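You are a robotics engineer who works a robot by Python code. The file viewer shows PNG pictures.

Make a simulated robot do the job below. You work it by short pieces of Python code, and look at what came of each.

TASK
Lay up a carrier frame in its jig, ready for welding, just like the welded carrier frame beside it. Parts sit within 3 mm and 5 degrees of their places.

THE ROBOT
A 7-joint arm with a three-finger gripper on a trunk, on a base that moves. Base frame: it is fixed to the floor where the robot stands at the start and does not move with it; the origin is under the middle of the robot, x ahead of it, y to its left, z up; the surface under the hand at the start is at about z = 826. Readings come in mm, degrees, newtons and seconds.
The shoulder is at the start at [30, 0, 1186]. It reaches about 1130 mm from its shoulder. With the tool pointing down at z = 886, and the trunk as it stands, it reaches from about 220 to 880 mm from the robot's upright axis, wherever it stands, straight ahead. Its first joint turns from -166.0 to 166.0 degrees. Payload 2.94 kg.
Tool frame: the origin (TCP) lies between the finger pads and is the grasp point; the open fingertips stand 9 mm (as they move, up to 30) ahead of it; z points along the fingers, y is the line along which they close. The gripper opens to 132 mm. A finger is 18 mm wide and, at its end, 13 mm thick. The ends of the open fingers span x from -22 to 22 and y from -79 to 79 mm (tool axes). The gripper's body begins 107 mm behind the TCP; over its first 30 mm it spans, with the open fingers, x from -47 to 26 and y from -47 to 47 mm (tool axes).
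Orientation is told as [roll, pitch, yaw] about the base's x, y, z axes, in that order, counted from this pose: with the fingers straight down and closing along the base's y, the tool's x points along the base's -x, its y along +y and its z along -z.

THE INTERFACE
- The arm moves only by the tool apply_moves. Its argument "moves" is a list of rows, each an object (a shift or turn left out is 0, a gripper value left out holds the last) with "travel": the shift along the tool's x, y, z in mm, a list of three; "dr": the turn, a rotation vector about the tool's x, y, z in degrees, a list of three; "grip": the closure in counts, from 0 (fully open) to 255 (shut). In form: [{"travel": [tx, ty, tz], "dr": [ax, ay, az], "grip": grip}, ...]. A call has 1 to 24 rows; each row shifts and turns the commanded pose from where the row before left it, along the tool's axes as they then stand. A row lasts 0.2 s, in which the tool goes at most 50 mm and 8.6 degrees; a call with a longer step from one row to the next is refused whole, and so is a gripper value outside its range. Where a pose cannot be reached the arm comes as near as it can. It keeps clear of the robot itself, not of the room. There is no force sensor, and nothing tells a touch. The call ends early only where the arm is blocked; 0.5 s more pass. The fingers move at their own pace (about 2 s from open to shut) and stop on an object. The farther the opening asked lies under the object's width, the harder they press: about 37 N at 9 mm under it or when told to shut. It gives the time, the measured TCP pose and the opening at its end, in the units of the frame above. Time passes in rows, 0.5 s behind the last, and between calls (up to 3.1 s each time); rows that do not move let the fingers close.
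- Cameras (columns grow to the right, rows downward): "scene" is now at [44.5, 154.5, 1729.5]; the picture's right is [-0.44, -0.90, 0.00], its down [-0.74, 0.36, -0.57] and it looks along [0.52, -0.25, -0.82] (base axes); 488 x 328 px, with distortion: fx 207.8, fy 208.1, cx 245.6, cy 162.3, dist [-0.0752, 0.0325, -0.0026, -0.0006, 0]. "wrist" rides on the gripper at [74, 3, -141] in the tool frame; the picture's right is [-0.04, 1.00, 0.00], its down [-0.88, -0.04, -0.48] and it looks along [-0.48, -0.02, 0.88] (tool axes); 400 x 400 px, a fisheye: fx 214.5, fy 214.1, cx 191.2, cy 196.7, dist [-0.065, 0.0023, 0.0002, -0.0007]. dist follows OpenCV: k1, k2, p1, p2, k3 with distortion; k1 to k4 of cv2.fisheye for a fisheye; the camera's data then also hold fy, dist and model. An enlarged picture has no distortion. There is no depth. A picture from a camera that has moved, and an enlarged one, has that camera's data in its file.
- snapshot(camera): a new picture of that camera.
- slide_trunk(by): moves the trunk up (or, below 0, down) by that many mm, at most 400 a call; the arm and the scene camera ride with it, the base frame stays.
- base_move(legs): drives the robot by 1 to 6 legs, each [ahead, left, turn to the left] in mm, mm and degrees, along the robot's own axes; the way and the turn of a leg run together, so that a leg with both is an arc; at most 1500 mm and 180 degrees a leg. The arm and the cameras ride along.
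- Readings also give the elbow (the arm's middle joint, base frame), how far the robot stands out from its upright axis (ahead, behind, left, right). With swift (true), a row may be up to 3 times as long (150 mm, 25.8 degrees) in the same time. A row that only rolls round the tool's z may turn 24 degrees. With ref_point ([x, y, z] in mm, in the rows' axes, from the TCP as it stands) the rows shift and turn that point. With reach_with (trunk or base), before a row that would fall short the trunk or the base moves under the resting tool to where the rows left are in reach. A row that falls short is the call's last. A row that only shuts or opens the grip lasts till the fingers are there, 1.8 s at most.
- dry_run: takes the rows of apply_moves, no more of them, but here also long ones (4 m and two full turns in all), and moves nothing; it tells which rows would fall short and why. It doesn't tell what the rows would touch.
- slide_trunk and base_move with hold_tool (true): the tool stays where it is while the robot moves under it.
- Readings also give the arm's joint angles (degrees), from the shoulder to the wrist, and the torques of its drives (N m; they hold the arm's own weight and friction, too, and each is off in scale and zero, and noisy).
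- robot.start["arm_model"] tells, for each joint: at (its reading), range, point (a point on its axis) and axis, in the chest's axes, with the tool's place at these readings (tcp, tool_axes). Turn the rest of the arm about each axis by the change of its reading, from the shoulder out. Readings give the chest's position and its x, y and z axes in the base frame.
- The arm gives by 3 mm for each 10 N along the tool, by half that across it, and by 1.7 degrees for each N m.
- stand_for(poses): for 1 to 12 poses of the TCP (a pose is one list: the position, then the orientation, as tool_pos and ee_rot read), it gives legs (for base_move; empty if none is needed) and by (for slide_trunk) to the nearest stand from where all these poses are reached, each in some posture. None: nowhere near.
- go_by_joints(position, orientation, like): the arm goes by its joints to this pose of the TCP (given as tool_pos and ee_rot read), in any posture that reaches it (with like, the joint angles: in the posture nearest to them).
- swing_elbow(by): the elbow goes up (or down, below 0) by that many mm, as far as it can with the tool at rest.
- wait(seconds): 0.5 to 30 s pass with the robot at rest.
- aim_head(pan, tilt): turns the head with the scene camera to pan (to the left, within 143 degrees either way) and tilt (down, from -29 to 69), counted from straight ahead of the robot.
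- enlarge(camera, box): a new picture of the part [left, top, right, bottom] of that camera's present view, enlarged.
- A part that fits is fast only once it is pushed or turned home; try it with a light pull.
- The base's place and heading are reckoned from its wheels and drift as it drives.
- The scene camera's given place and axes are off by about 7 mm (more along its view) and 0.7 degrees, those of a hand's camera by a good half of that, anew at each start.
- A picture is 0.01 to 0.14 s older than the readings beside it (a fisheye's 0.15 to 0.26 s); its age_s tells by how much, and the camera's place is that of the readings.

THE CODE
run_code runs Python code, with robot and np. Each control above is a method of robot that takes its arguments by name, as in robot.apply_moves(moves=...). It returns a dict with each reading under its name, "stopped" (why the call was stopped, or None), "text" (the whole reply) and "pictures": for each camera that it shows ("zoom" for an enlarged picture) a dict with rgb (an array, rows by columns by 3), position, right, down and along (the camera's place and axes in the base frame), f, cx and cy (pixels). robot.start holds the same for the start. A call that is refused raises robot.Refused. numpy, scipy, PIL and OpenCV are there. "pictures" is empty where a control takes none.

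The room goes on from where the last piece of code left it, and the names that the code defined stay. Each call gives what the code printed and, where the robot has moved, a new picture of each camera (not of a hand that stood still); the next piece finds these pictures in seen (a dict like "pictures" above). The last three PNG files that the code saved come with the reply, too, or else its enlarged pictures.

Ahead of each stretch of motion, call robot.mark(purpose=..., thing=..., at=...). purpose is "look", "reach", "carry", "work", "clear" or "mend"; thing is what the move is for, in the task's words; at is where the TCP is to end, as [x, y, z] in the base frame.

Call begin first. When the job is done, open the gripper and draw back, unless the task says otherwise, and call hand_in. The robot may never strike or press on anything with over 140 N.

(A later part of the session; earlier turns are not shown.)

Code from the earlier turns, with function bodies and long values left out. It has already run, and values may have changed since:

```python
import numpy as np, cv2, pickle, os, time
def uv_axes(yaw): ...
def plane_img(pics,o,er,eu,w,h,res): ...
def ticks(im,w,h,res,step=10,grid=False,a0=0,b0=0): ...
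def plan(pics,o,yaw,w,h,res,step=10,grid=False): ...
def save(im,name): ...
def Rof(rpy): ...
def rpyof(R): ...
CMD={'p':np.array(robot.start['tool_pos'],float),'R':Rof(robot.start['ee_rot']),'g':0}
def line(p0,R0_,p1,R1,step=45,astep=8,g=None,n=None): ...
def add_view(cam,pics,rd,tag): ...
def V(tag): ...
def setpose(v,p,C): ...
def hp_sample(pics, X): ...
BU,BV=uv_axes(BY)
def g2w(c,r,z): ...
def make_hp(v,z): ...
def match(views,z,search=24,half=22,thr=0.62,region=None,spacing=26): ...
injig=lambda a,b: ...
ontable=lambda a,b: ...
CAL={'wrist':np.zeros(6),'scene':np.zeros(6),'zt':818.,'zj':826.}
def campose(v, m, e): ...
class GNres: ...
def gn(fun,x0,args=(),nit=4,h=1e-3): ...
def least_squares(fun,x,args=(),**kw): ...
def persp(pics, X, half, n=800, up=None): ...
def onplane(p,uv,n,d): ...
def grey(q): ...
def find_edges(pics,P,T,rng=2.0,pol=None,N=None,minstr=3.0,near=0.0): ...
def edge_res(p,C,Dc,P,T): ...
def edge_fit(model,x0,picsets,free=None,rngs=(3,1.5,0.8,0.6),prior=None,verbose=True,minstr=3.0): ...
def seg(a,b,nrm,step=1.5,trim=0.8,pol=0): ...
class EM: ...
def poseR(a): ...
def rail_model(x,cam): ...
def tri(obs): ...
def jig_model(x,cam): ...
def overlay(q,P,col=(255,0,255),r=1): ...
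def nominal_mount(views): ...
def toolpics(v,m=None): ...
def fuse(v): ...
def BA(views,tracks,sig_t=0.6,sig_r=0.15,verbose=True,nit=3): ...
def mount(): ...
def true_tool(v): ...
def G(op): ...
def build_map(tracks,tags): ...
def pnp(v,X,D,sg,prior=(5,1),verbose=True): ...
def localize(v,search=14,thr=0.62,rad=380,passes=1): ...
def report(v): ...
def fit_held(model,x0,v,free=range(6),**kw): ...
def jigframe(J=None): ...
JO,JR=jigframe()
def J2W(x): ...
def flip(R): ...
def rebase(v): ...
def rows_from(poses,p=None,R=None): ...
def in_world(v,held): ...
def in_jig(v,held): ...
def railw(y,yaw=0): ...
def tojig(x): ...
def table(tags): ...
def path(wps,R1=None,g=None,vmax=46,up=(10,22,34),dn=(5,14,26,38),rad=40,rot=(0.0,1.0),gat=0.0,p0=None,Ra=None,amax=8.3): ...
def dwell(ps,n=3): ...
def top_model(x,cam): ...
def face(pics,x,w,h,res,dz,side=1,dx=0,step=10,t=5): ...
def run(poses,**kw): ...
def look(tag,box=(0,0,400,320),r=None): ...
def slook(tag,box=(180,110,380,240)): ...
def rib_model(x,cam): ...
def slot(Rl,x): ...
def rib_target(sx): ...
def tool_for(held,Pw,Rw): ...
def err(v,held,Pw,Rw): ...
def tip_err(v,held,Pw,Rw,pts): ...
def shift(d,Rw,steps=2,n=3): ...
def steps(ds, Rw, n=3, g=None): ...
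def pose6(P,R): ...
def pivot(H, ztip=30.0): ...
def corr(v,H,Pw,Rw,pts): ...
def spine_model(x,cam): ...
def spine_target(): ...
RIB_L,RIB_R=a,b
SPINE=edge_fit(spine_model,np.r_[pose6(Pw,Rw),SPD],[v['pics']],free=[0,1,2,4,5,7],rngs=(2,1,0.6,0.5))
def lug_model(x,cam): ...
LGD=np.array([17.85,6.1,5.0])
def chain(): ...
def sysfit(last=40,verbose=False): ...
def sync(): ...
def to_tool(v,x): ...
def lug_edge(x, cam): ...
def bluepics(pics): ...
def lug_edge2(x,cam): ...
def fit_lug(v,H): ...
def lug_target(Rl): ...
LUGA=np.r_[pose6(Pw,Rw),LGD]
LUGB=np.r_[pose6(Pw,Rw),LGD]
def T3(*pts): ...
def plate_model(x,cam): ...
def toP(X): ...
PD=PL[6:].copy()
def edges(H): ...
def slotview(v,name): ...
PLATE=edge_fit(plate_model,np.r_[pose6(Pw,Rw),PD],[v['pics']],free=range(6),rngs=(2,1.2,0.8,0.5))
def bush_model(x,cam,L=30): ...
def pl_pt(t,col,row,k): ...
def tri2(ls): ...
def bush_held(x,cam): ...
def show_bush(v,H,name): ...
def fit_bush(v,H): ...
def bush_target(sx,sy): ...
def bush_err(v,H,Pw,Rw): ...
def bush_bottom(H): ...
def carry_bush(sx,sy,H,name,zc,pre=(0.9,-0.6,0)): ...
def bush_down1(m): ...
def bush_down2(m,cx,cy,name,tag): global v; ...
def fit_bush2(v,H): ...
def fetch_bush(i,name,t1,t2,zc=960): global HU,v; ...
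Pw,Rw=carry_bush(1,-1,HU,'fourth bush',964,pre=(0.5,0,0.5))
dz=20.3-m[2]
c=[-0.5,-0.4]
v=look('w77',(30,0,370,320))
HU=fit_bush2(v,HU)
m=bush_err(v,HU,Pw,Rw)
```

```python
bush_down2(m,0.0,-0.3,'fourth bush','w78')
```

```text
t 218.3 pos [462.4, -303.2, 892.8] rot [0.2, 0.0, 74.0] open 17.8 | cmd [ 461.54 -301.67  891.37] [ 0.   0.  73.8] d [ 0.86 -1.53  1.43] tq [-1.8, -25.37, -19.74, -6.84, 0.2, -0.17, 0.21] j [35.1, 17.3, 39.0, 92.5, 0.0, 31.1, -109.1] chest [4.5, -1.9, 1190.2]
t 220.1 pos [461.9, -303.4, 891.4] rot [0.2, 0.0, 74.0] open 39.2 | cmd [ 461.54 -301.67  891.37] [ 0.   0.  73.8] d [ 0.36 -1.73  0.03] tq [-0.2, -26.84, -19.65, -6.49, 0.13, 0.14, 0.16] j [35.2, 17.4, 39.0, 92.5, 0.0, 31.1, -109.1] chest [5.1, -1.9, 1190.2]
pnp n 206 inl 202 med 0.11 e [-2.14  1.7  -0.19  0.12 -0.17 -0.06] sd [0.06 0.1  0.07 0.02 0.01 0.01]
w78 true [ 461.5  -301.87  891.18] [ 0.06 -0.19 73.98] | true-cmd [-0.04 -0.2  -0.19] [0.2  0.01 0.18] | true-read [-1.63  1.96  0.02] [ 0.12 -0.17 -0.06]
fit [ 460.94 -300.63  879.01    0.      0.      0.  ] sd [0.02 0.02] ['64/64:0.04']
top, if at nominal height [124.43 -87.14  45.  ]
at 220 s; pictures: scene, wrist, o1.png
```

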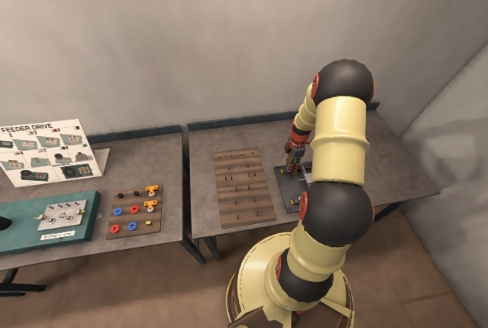

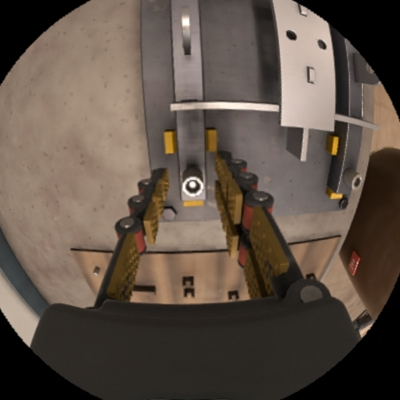

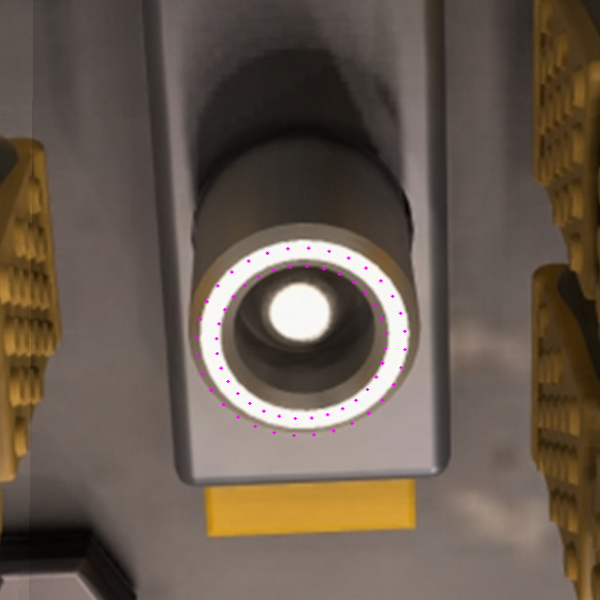

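```python
sync(); end=np.array([385,-400,1060.])
robot.mark(purpose='clear',thing='carrier frame',at=[float(a) for a in end])
r=run(dwell(path([CMD['p']+[0,0,90],end],CMD['R'],g=0,gat=0.2,rad=45),3))
v=look('w79'); localize(v)
save(persp(v['pics'],J2W([0,0,40]),190,1100,up=BU)['rgb'],'o1.png')
# every part against its place in the jig
ps=[v['pics']]
for nm,y in(('far rail',-87.45),('near rail',87.45)):
    print(nm,tojig(edge_fit(rail_model,railw(y),ps,free=[0,1,5],rngs=(1.5,0.8,0.6),verbose=False)))
for nm,x0 in(('left rib',RIB_L),('right rib',RIB_R)):
    print(nm,tojig(edge_fit(rib_model,x0,ps,free=[0,1,5],rngs=(1.5,0.8,0.6),verbose=False)))
print('spine',tojig(edge_fit(spine_model,SPINE,ps,free=[0,1,5],rngs=(1.2,0.8,0.6),verbose=False)))
print('plate',tojig(edge_fit(plate_model,PLATE,[v['pics'],V('w78')['pics'],V('w73')['pics']],free=range(6),rngs=(1.5,0.8,0.6),verbose=False)))
for nm,x0,ts in(('far lug',LUGA,['w79','w73','w71','w68']),('near lug',LUGB,['w79','w78','w76','w63'])):
    print(nm,tojig(edge_fit(lug_model,x0,[V(t)['pics'] for t in ts],free=[0,1,2,3,5],rngs=(1.2,0.8,0.6),verbose=False)))
def ring(x,cam):
    m=EM(); m.circ((0,0,0),8,n=32); m.circ((0,0,0),6.5,n=32); return m.out(x[:3],poseR(x[3:6]))
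for (sx,sy),ts in {(-1,-1):['w63','w68'],(-1,1):['w68'],(1,1):['w73','w78'],(1,-1):['w78']}.items():
    x=edge_fit(ring,np.r_[bush_target(sx,sy)[0],0,0,0],[V(t)['pics'] for t in ts+['w79']],free=[0,1,2],rngs=(0.8,0.6,0.5),verbose=False); print('bush',JR.T@(x[:3]-JO))
# the welded frame, seen from above, beside the laid-up one
MQ=[persp(V(t)['pics'],[540,-700,860],170,560,up=[0,0,1]) for t in ['s66','w0']]
save(np.hstack([q['rgb'] for q in MQ]),'o2.png')
```

```text
t 222.6 pos [387.4, -401.8, 1059.1] rot [0.0, -0.3, 73.9] open 131.7 | cmd [ 385. -400. 1060.] [-0.    0.   73.78] d [ 2.4 -1.8 -0.9] tq [-0.22, -23.69, -20.04, -9.16, 0.01, 0.05, 0.25] j [48.6, 6.7, 30.2, 93.8, 0.4, 49.2, -122.8] chest [3.3, -2.0, 1190.5]
pnp n 305 inl 290 med 0.12 e [-3.44  2.28  0.5   0.14 -0.22 -0.04] sd [0.1  0.12 0.05 0.02 0.01 0.  ]
w79 true [ 385.66 -399.54 1059.46] [-0.24 -0.5  73.97] | true-cmd [ 0.66  0.46 -0.54] [ 0.42 -0.37  0.19] | true-read [-2.84  2.61  0.76] [ 0.14 -0.22 -0.04]
far rail (array([ -0.55, -86.88,  25.  ]), array([ 0.  ,  0.  , -0.03]))
near rail (array([-0.6 , 87.47, 25.  ]), array([0.  , 0.  , 0.06]))
left rib (array([60.17,  0.52, 54.48]), array([ 0.  ,  0.17, 89.9 ]))
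right rib (array([-60.32,   0.14,  54.42]), array([-0.  ,  0.14, 89.92]))
spine (array([ 0.17,  0.61, 54.47]), array([   0.  ,    0.04, -179.87]))
plate (array([ 0.2 ,  0.69, 59.97]), array([   0.08,   -0.1 , -179.87]))
far lug (array([ -0.71, -86.58,  52.97]), array([  0.07,   0.  , 179.98]))
near lug (array([-0.51, 87.51, 52.78]), array([  0.06,   0.  , 179.87]))
bush [-125.02  -87.4    45.02]
bush [-125.25   87.27   45.07]
bush [124.26  87.76  45.03]
bush [124.76 -87.15  44.29]
at 223 s; pictures: scene, wrist, o1.png, o2.png
```

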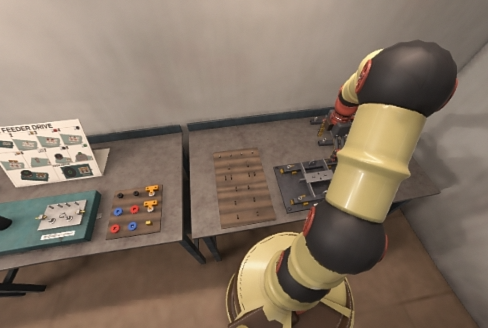

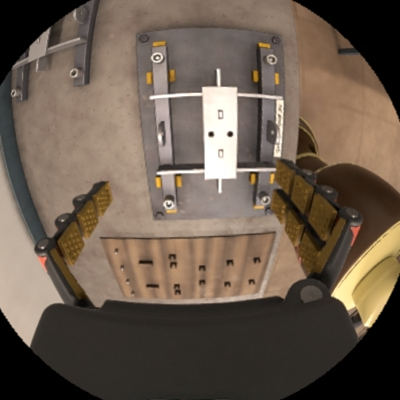

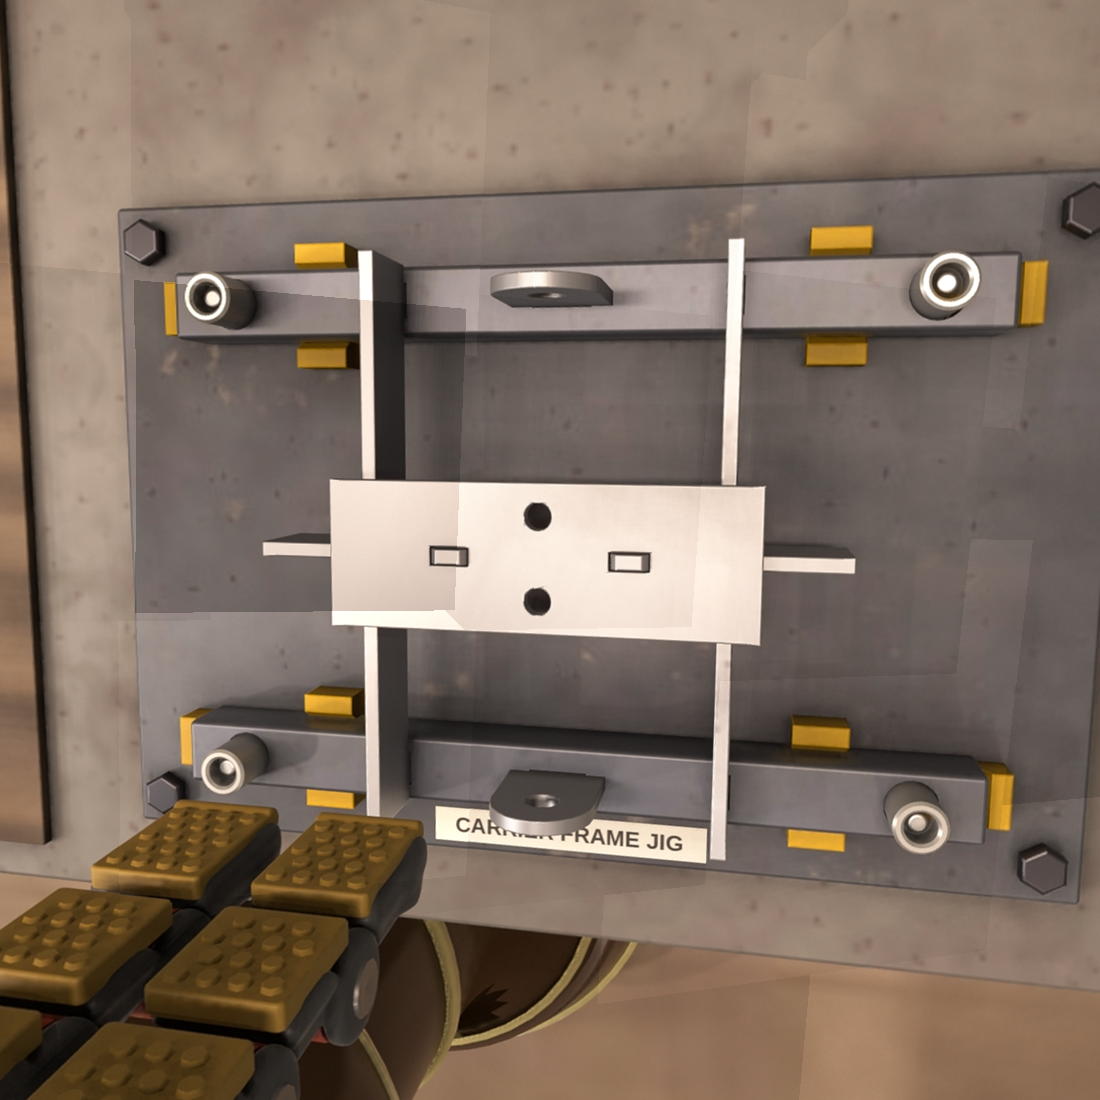

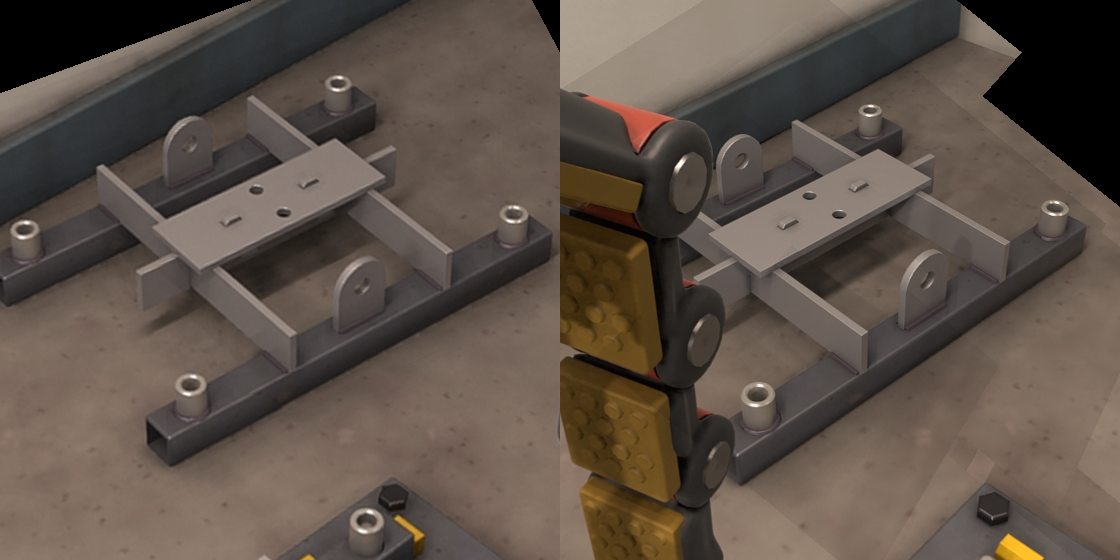

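```python
def TM(a,b): return tri([(MQ[0],a),(MQ[1],(b[0]-560,b[1]))])
pts={'bush NL':TM((191,383),(758,393)),'bush NR':TM((513,213),(1054,208)),'bush FR':TM((338,83),(870,112)),'plate hole far':TM((256,190),(809,196)),'plate hole near':TM((284,212),(839,214)),'near lug hole':TM((363,287),(927,280)),'far lug hole':TM((190,146),(742,161))}
for k,(X,e) in pts.items(): print(k,X,'height',round(X[2]-CAL['zt'],1),e)
NL,NR,FR=[pts[k][0] for k in('bush NL','bush NR','bush FR')]; print(np.linalg.norm(NL-NR),np.linalg.norm(FR-NR))
c=(NL+FR)/2; d=NL-NR; yawm=np.degrees(np.arctan2(d[1],d[0])); MO=np.r_[c[:2],CAL['zt']]; MR=poseR([0,0,yawm])
x=edge_fit(plate_model,np.r_[MO+[0,0,59.5],0,0,yawm,PD],[V(t)['pics'] for t in ['w0','w79','s66','w61']],free=[0,1,2,5],rngs=(2,1.2,0.8)); print('welded plate',MR.T@(x[:3]-MO))
for s in(1,-1):
    x=edge_fit(lug_model,np.r_[MO+MR@[0,87.5*s,53],0,0,yawm,LGD],[V(t)['pics'] for t in ['w0','s66','w61']],free=[0,1,2],rngs=(1.5,1,0.8),verbose=False); print('welded lug',MR.T@(x[:3]-MO))
save(np.hstack([persp(V('w63')['pics'],MO+MR@[125,87.5,35],40,400,up=[0,0,1])['rgb'],persp(V('w68')['pics'],J2W([-125,-87.5,35]),40,400,up=[0,0,1])['rgb'],persp(V('w78')['pics'],J2W([40,0,55]),50,400,up=[0,0,1])['rgb']]),'o1.png')
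```

```text
bush NL [ 532.2  -587.49  869.84] height 47.9 [0.38, 0.06]
bush NR [ 442.62 -822.14  865.72] height 43.7 [0.76, 0.13]
bush FR [ 607.34 -892.23  860.75] height 38.8 [0.81, 0.13]
plate hole far [ 583.53 -744.89  880.58] height 58.6 [0.11, 0.02]
plate hole near [ 556.98 -734.24  881.52] height 59.5 [0.16, 0.03]
near lug hole [ 486.53 -707.1   873.38] height 51.4 [0.56, 0.09]
far lug hole [ 641.3  -759.15  882.85] height 60.9 [0.03, 0.0]
251.20003507102834 179.07892205163586
fit [ 569.5  -738.15  882.2     0.      0.     68.37  143.71   49.6    60.02   13.45    6.49   28.04    9.16] sd [0.06 0.06 0.07 0.06] ['132/148:0.21', '123/148:0.16', '135/148:0.26', '130/148:0.20']
welded plate [ 1.49  0.86 60.21]
welded lug [ 2.48 88.19 52.89]
welded lug [  1.02 -85.8   53.62]
at 223 s; pictures: o1.png
```

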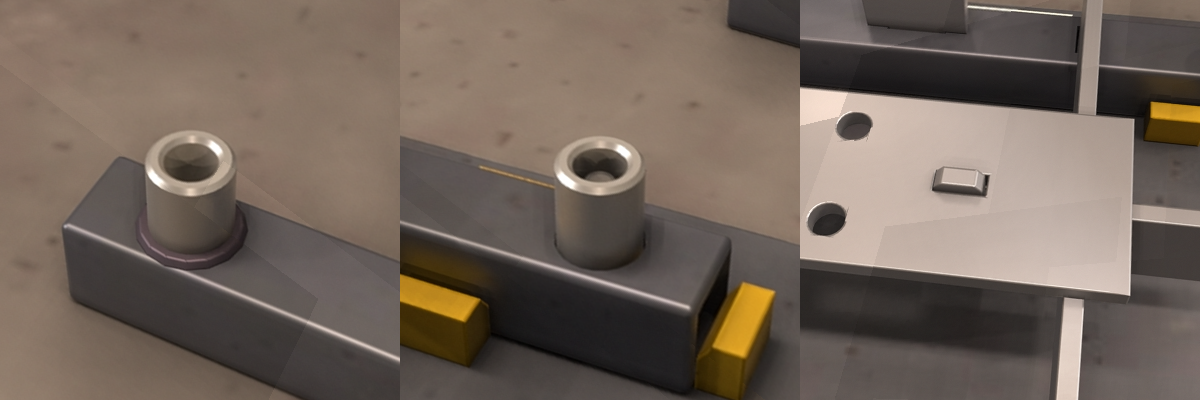

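```python
q=persp(V('w63')['pics'],MO+MR@[125,87.5,35],40,400,up=[0,0,1]); q2=MQ[1]
X,e=tri([(q,(191,161)),(q2,(758-560,393))]); print(X,X[2]-CAL['zt'],e)
x=edge_fit(bush_model,np.r_[X+[0,0,0.8],0,0,0,8.95,8,5.5],[V(t)['pics'] for t in ['w63','w61','w0','w79','w8']],free=[0,1,2],rngs=(0.8,0.6,0.5)); print('welded bush top height',x[2]-CAL['zt'])
```

```text
[ 533.92 -590.1   866.5 ] 44.520483144716195 [0.08, 0.07]
fit [ 534.08 -589.93  866.71    0.      0.      0.      8.95    8.      5.5 ] sd [0.04 0.02 0.05] ['53/60:0.08', '55/60:0.07', '48/60:0.17', '52/60:0.17', '53/60:0.11']
welded bush top height 44.725709673102074
at 223 s; pictures: none, as the robot has not moved
```

Request:
hand_in()

```text
Handed in.
```

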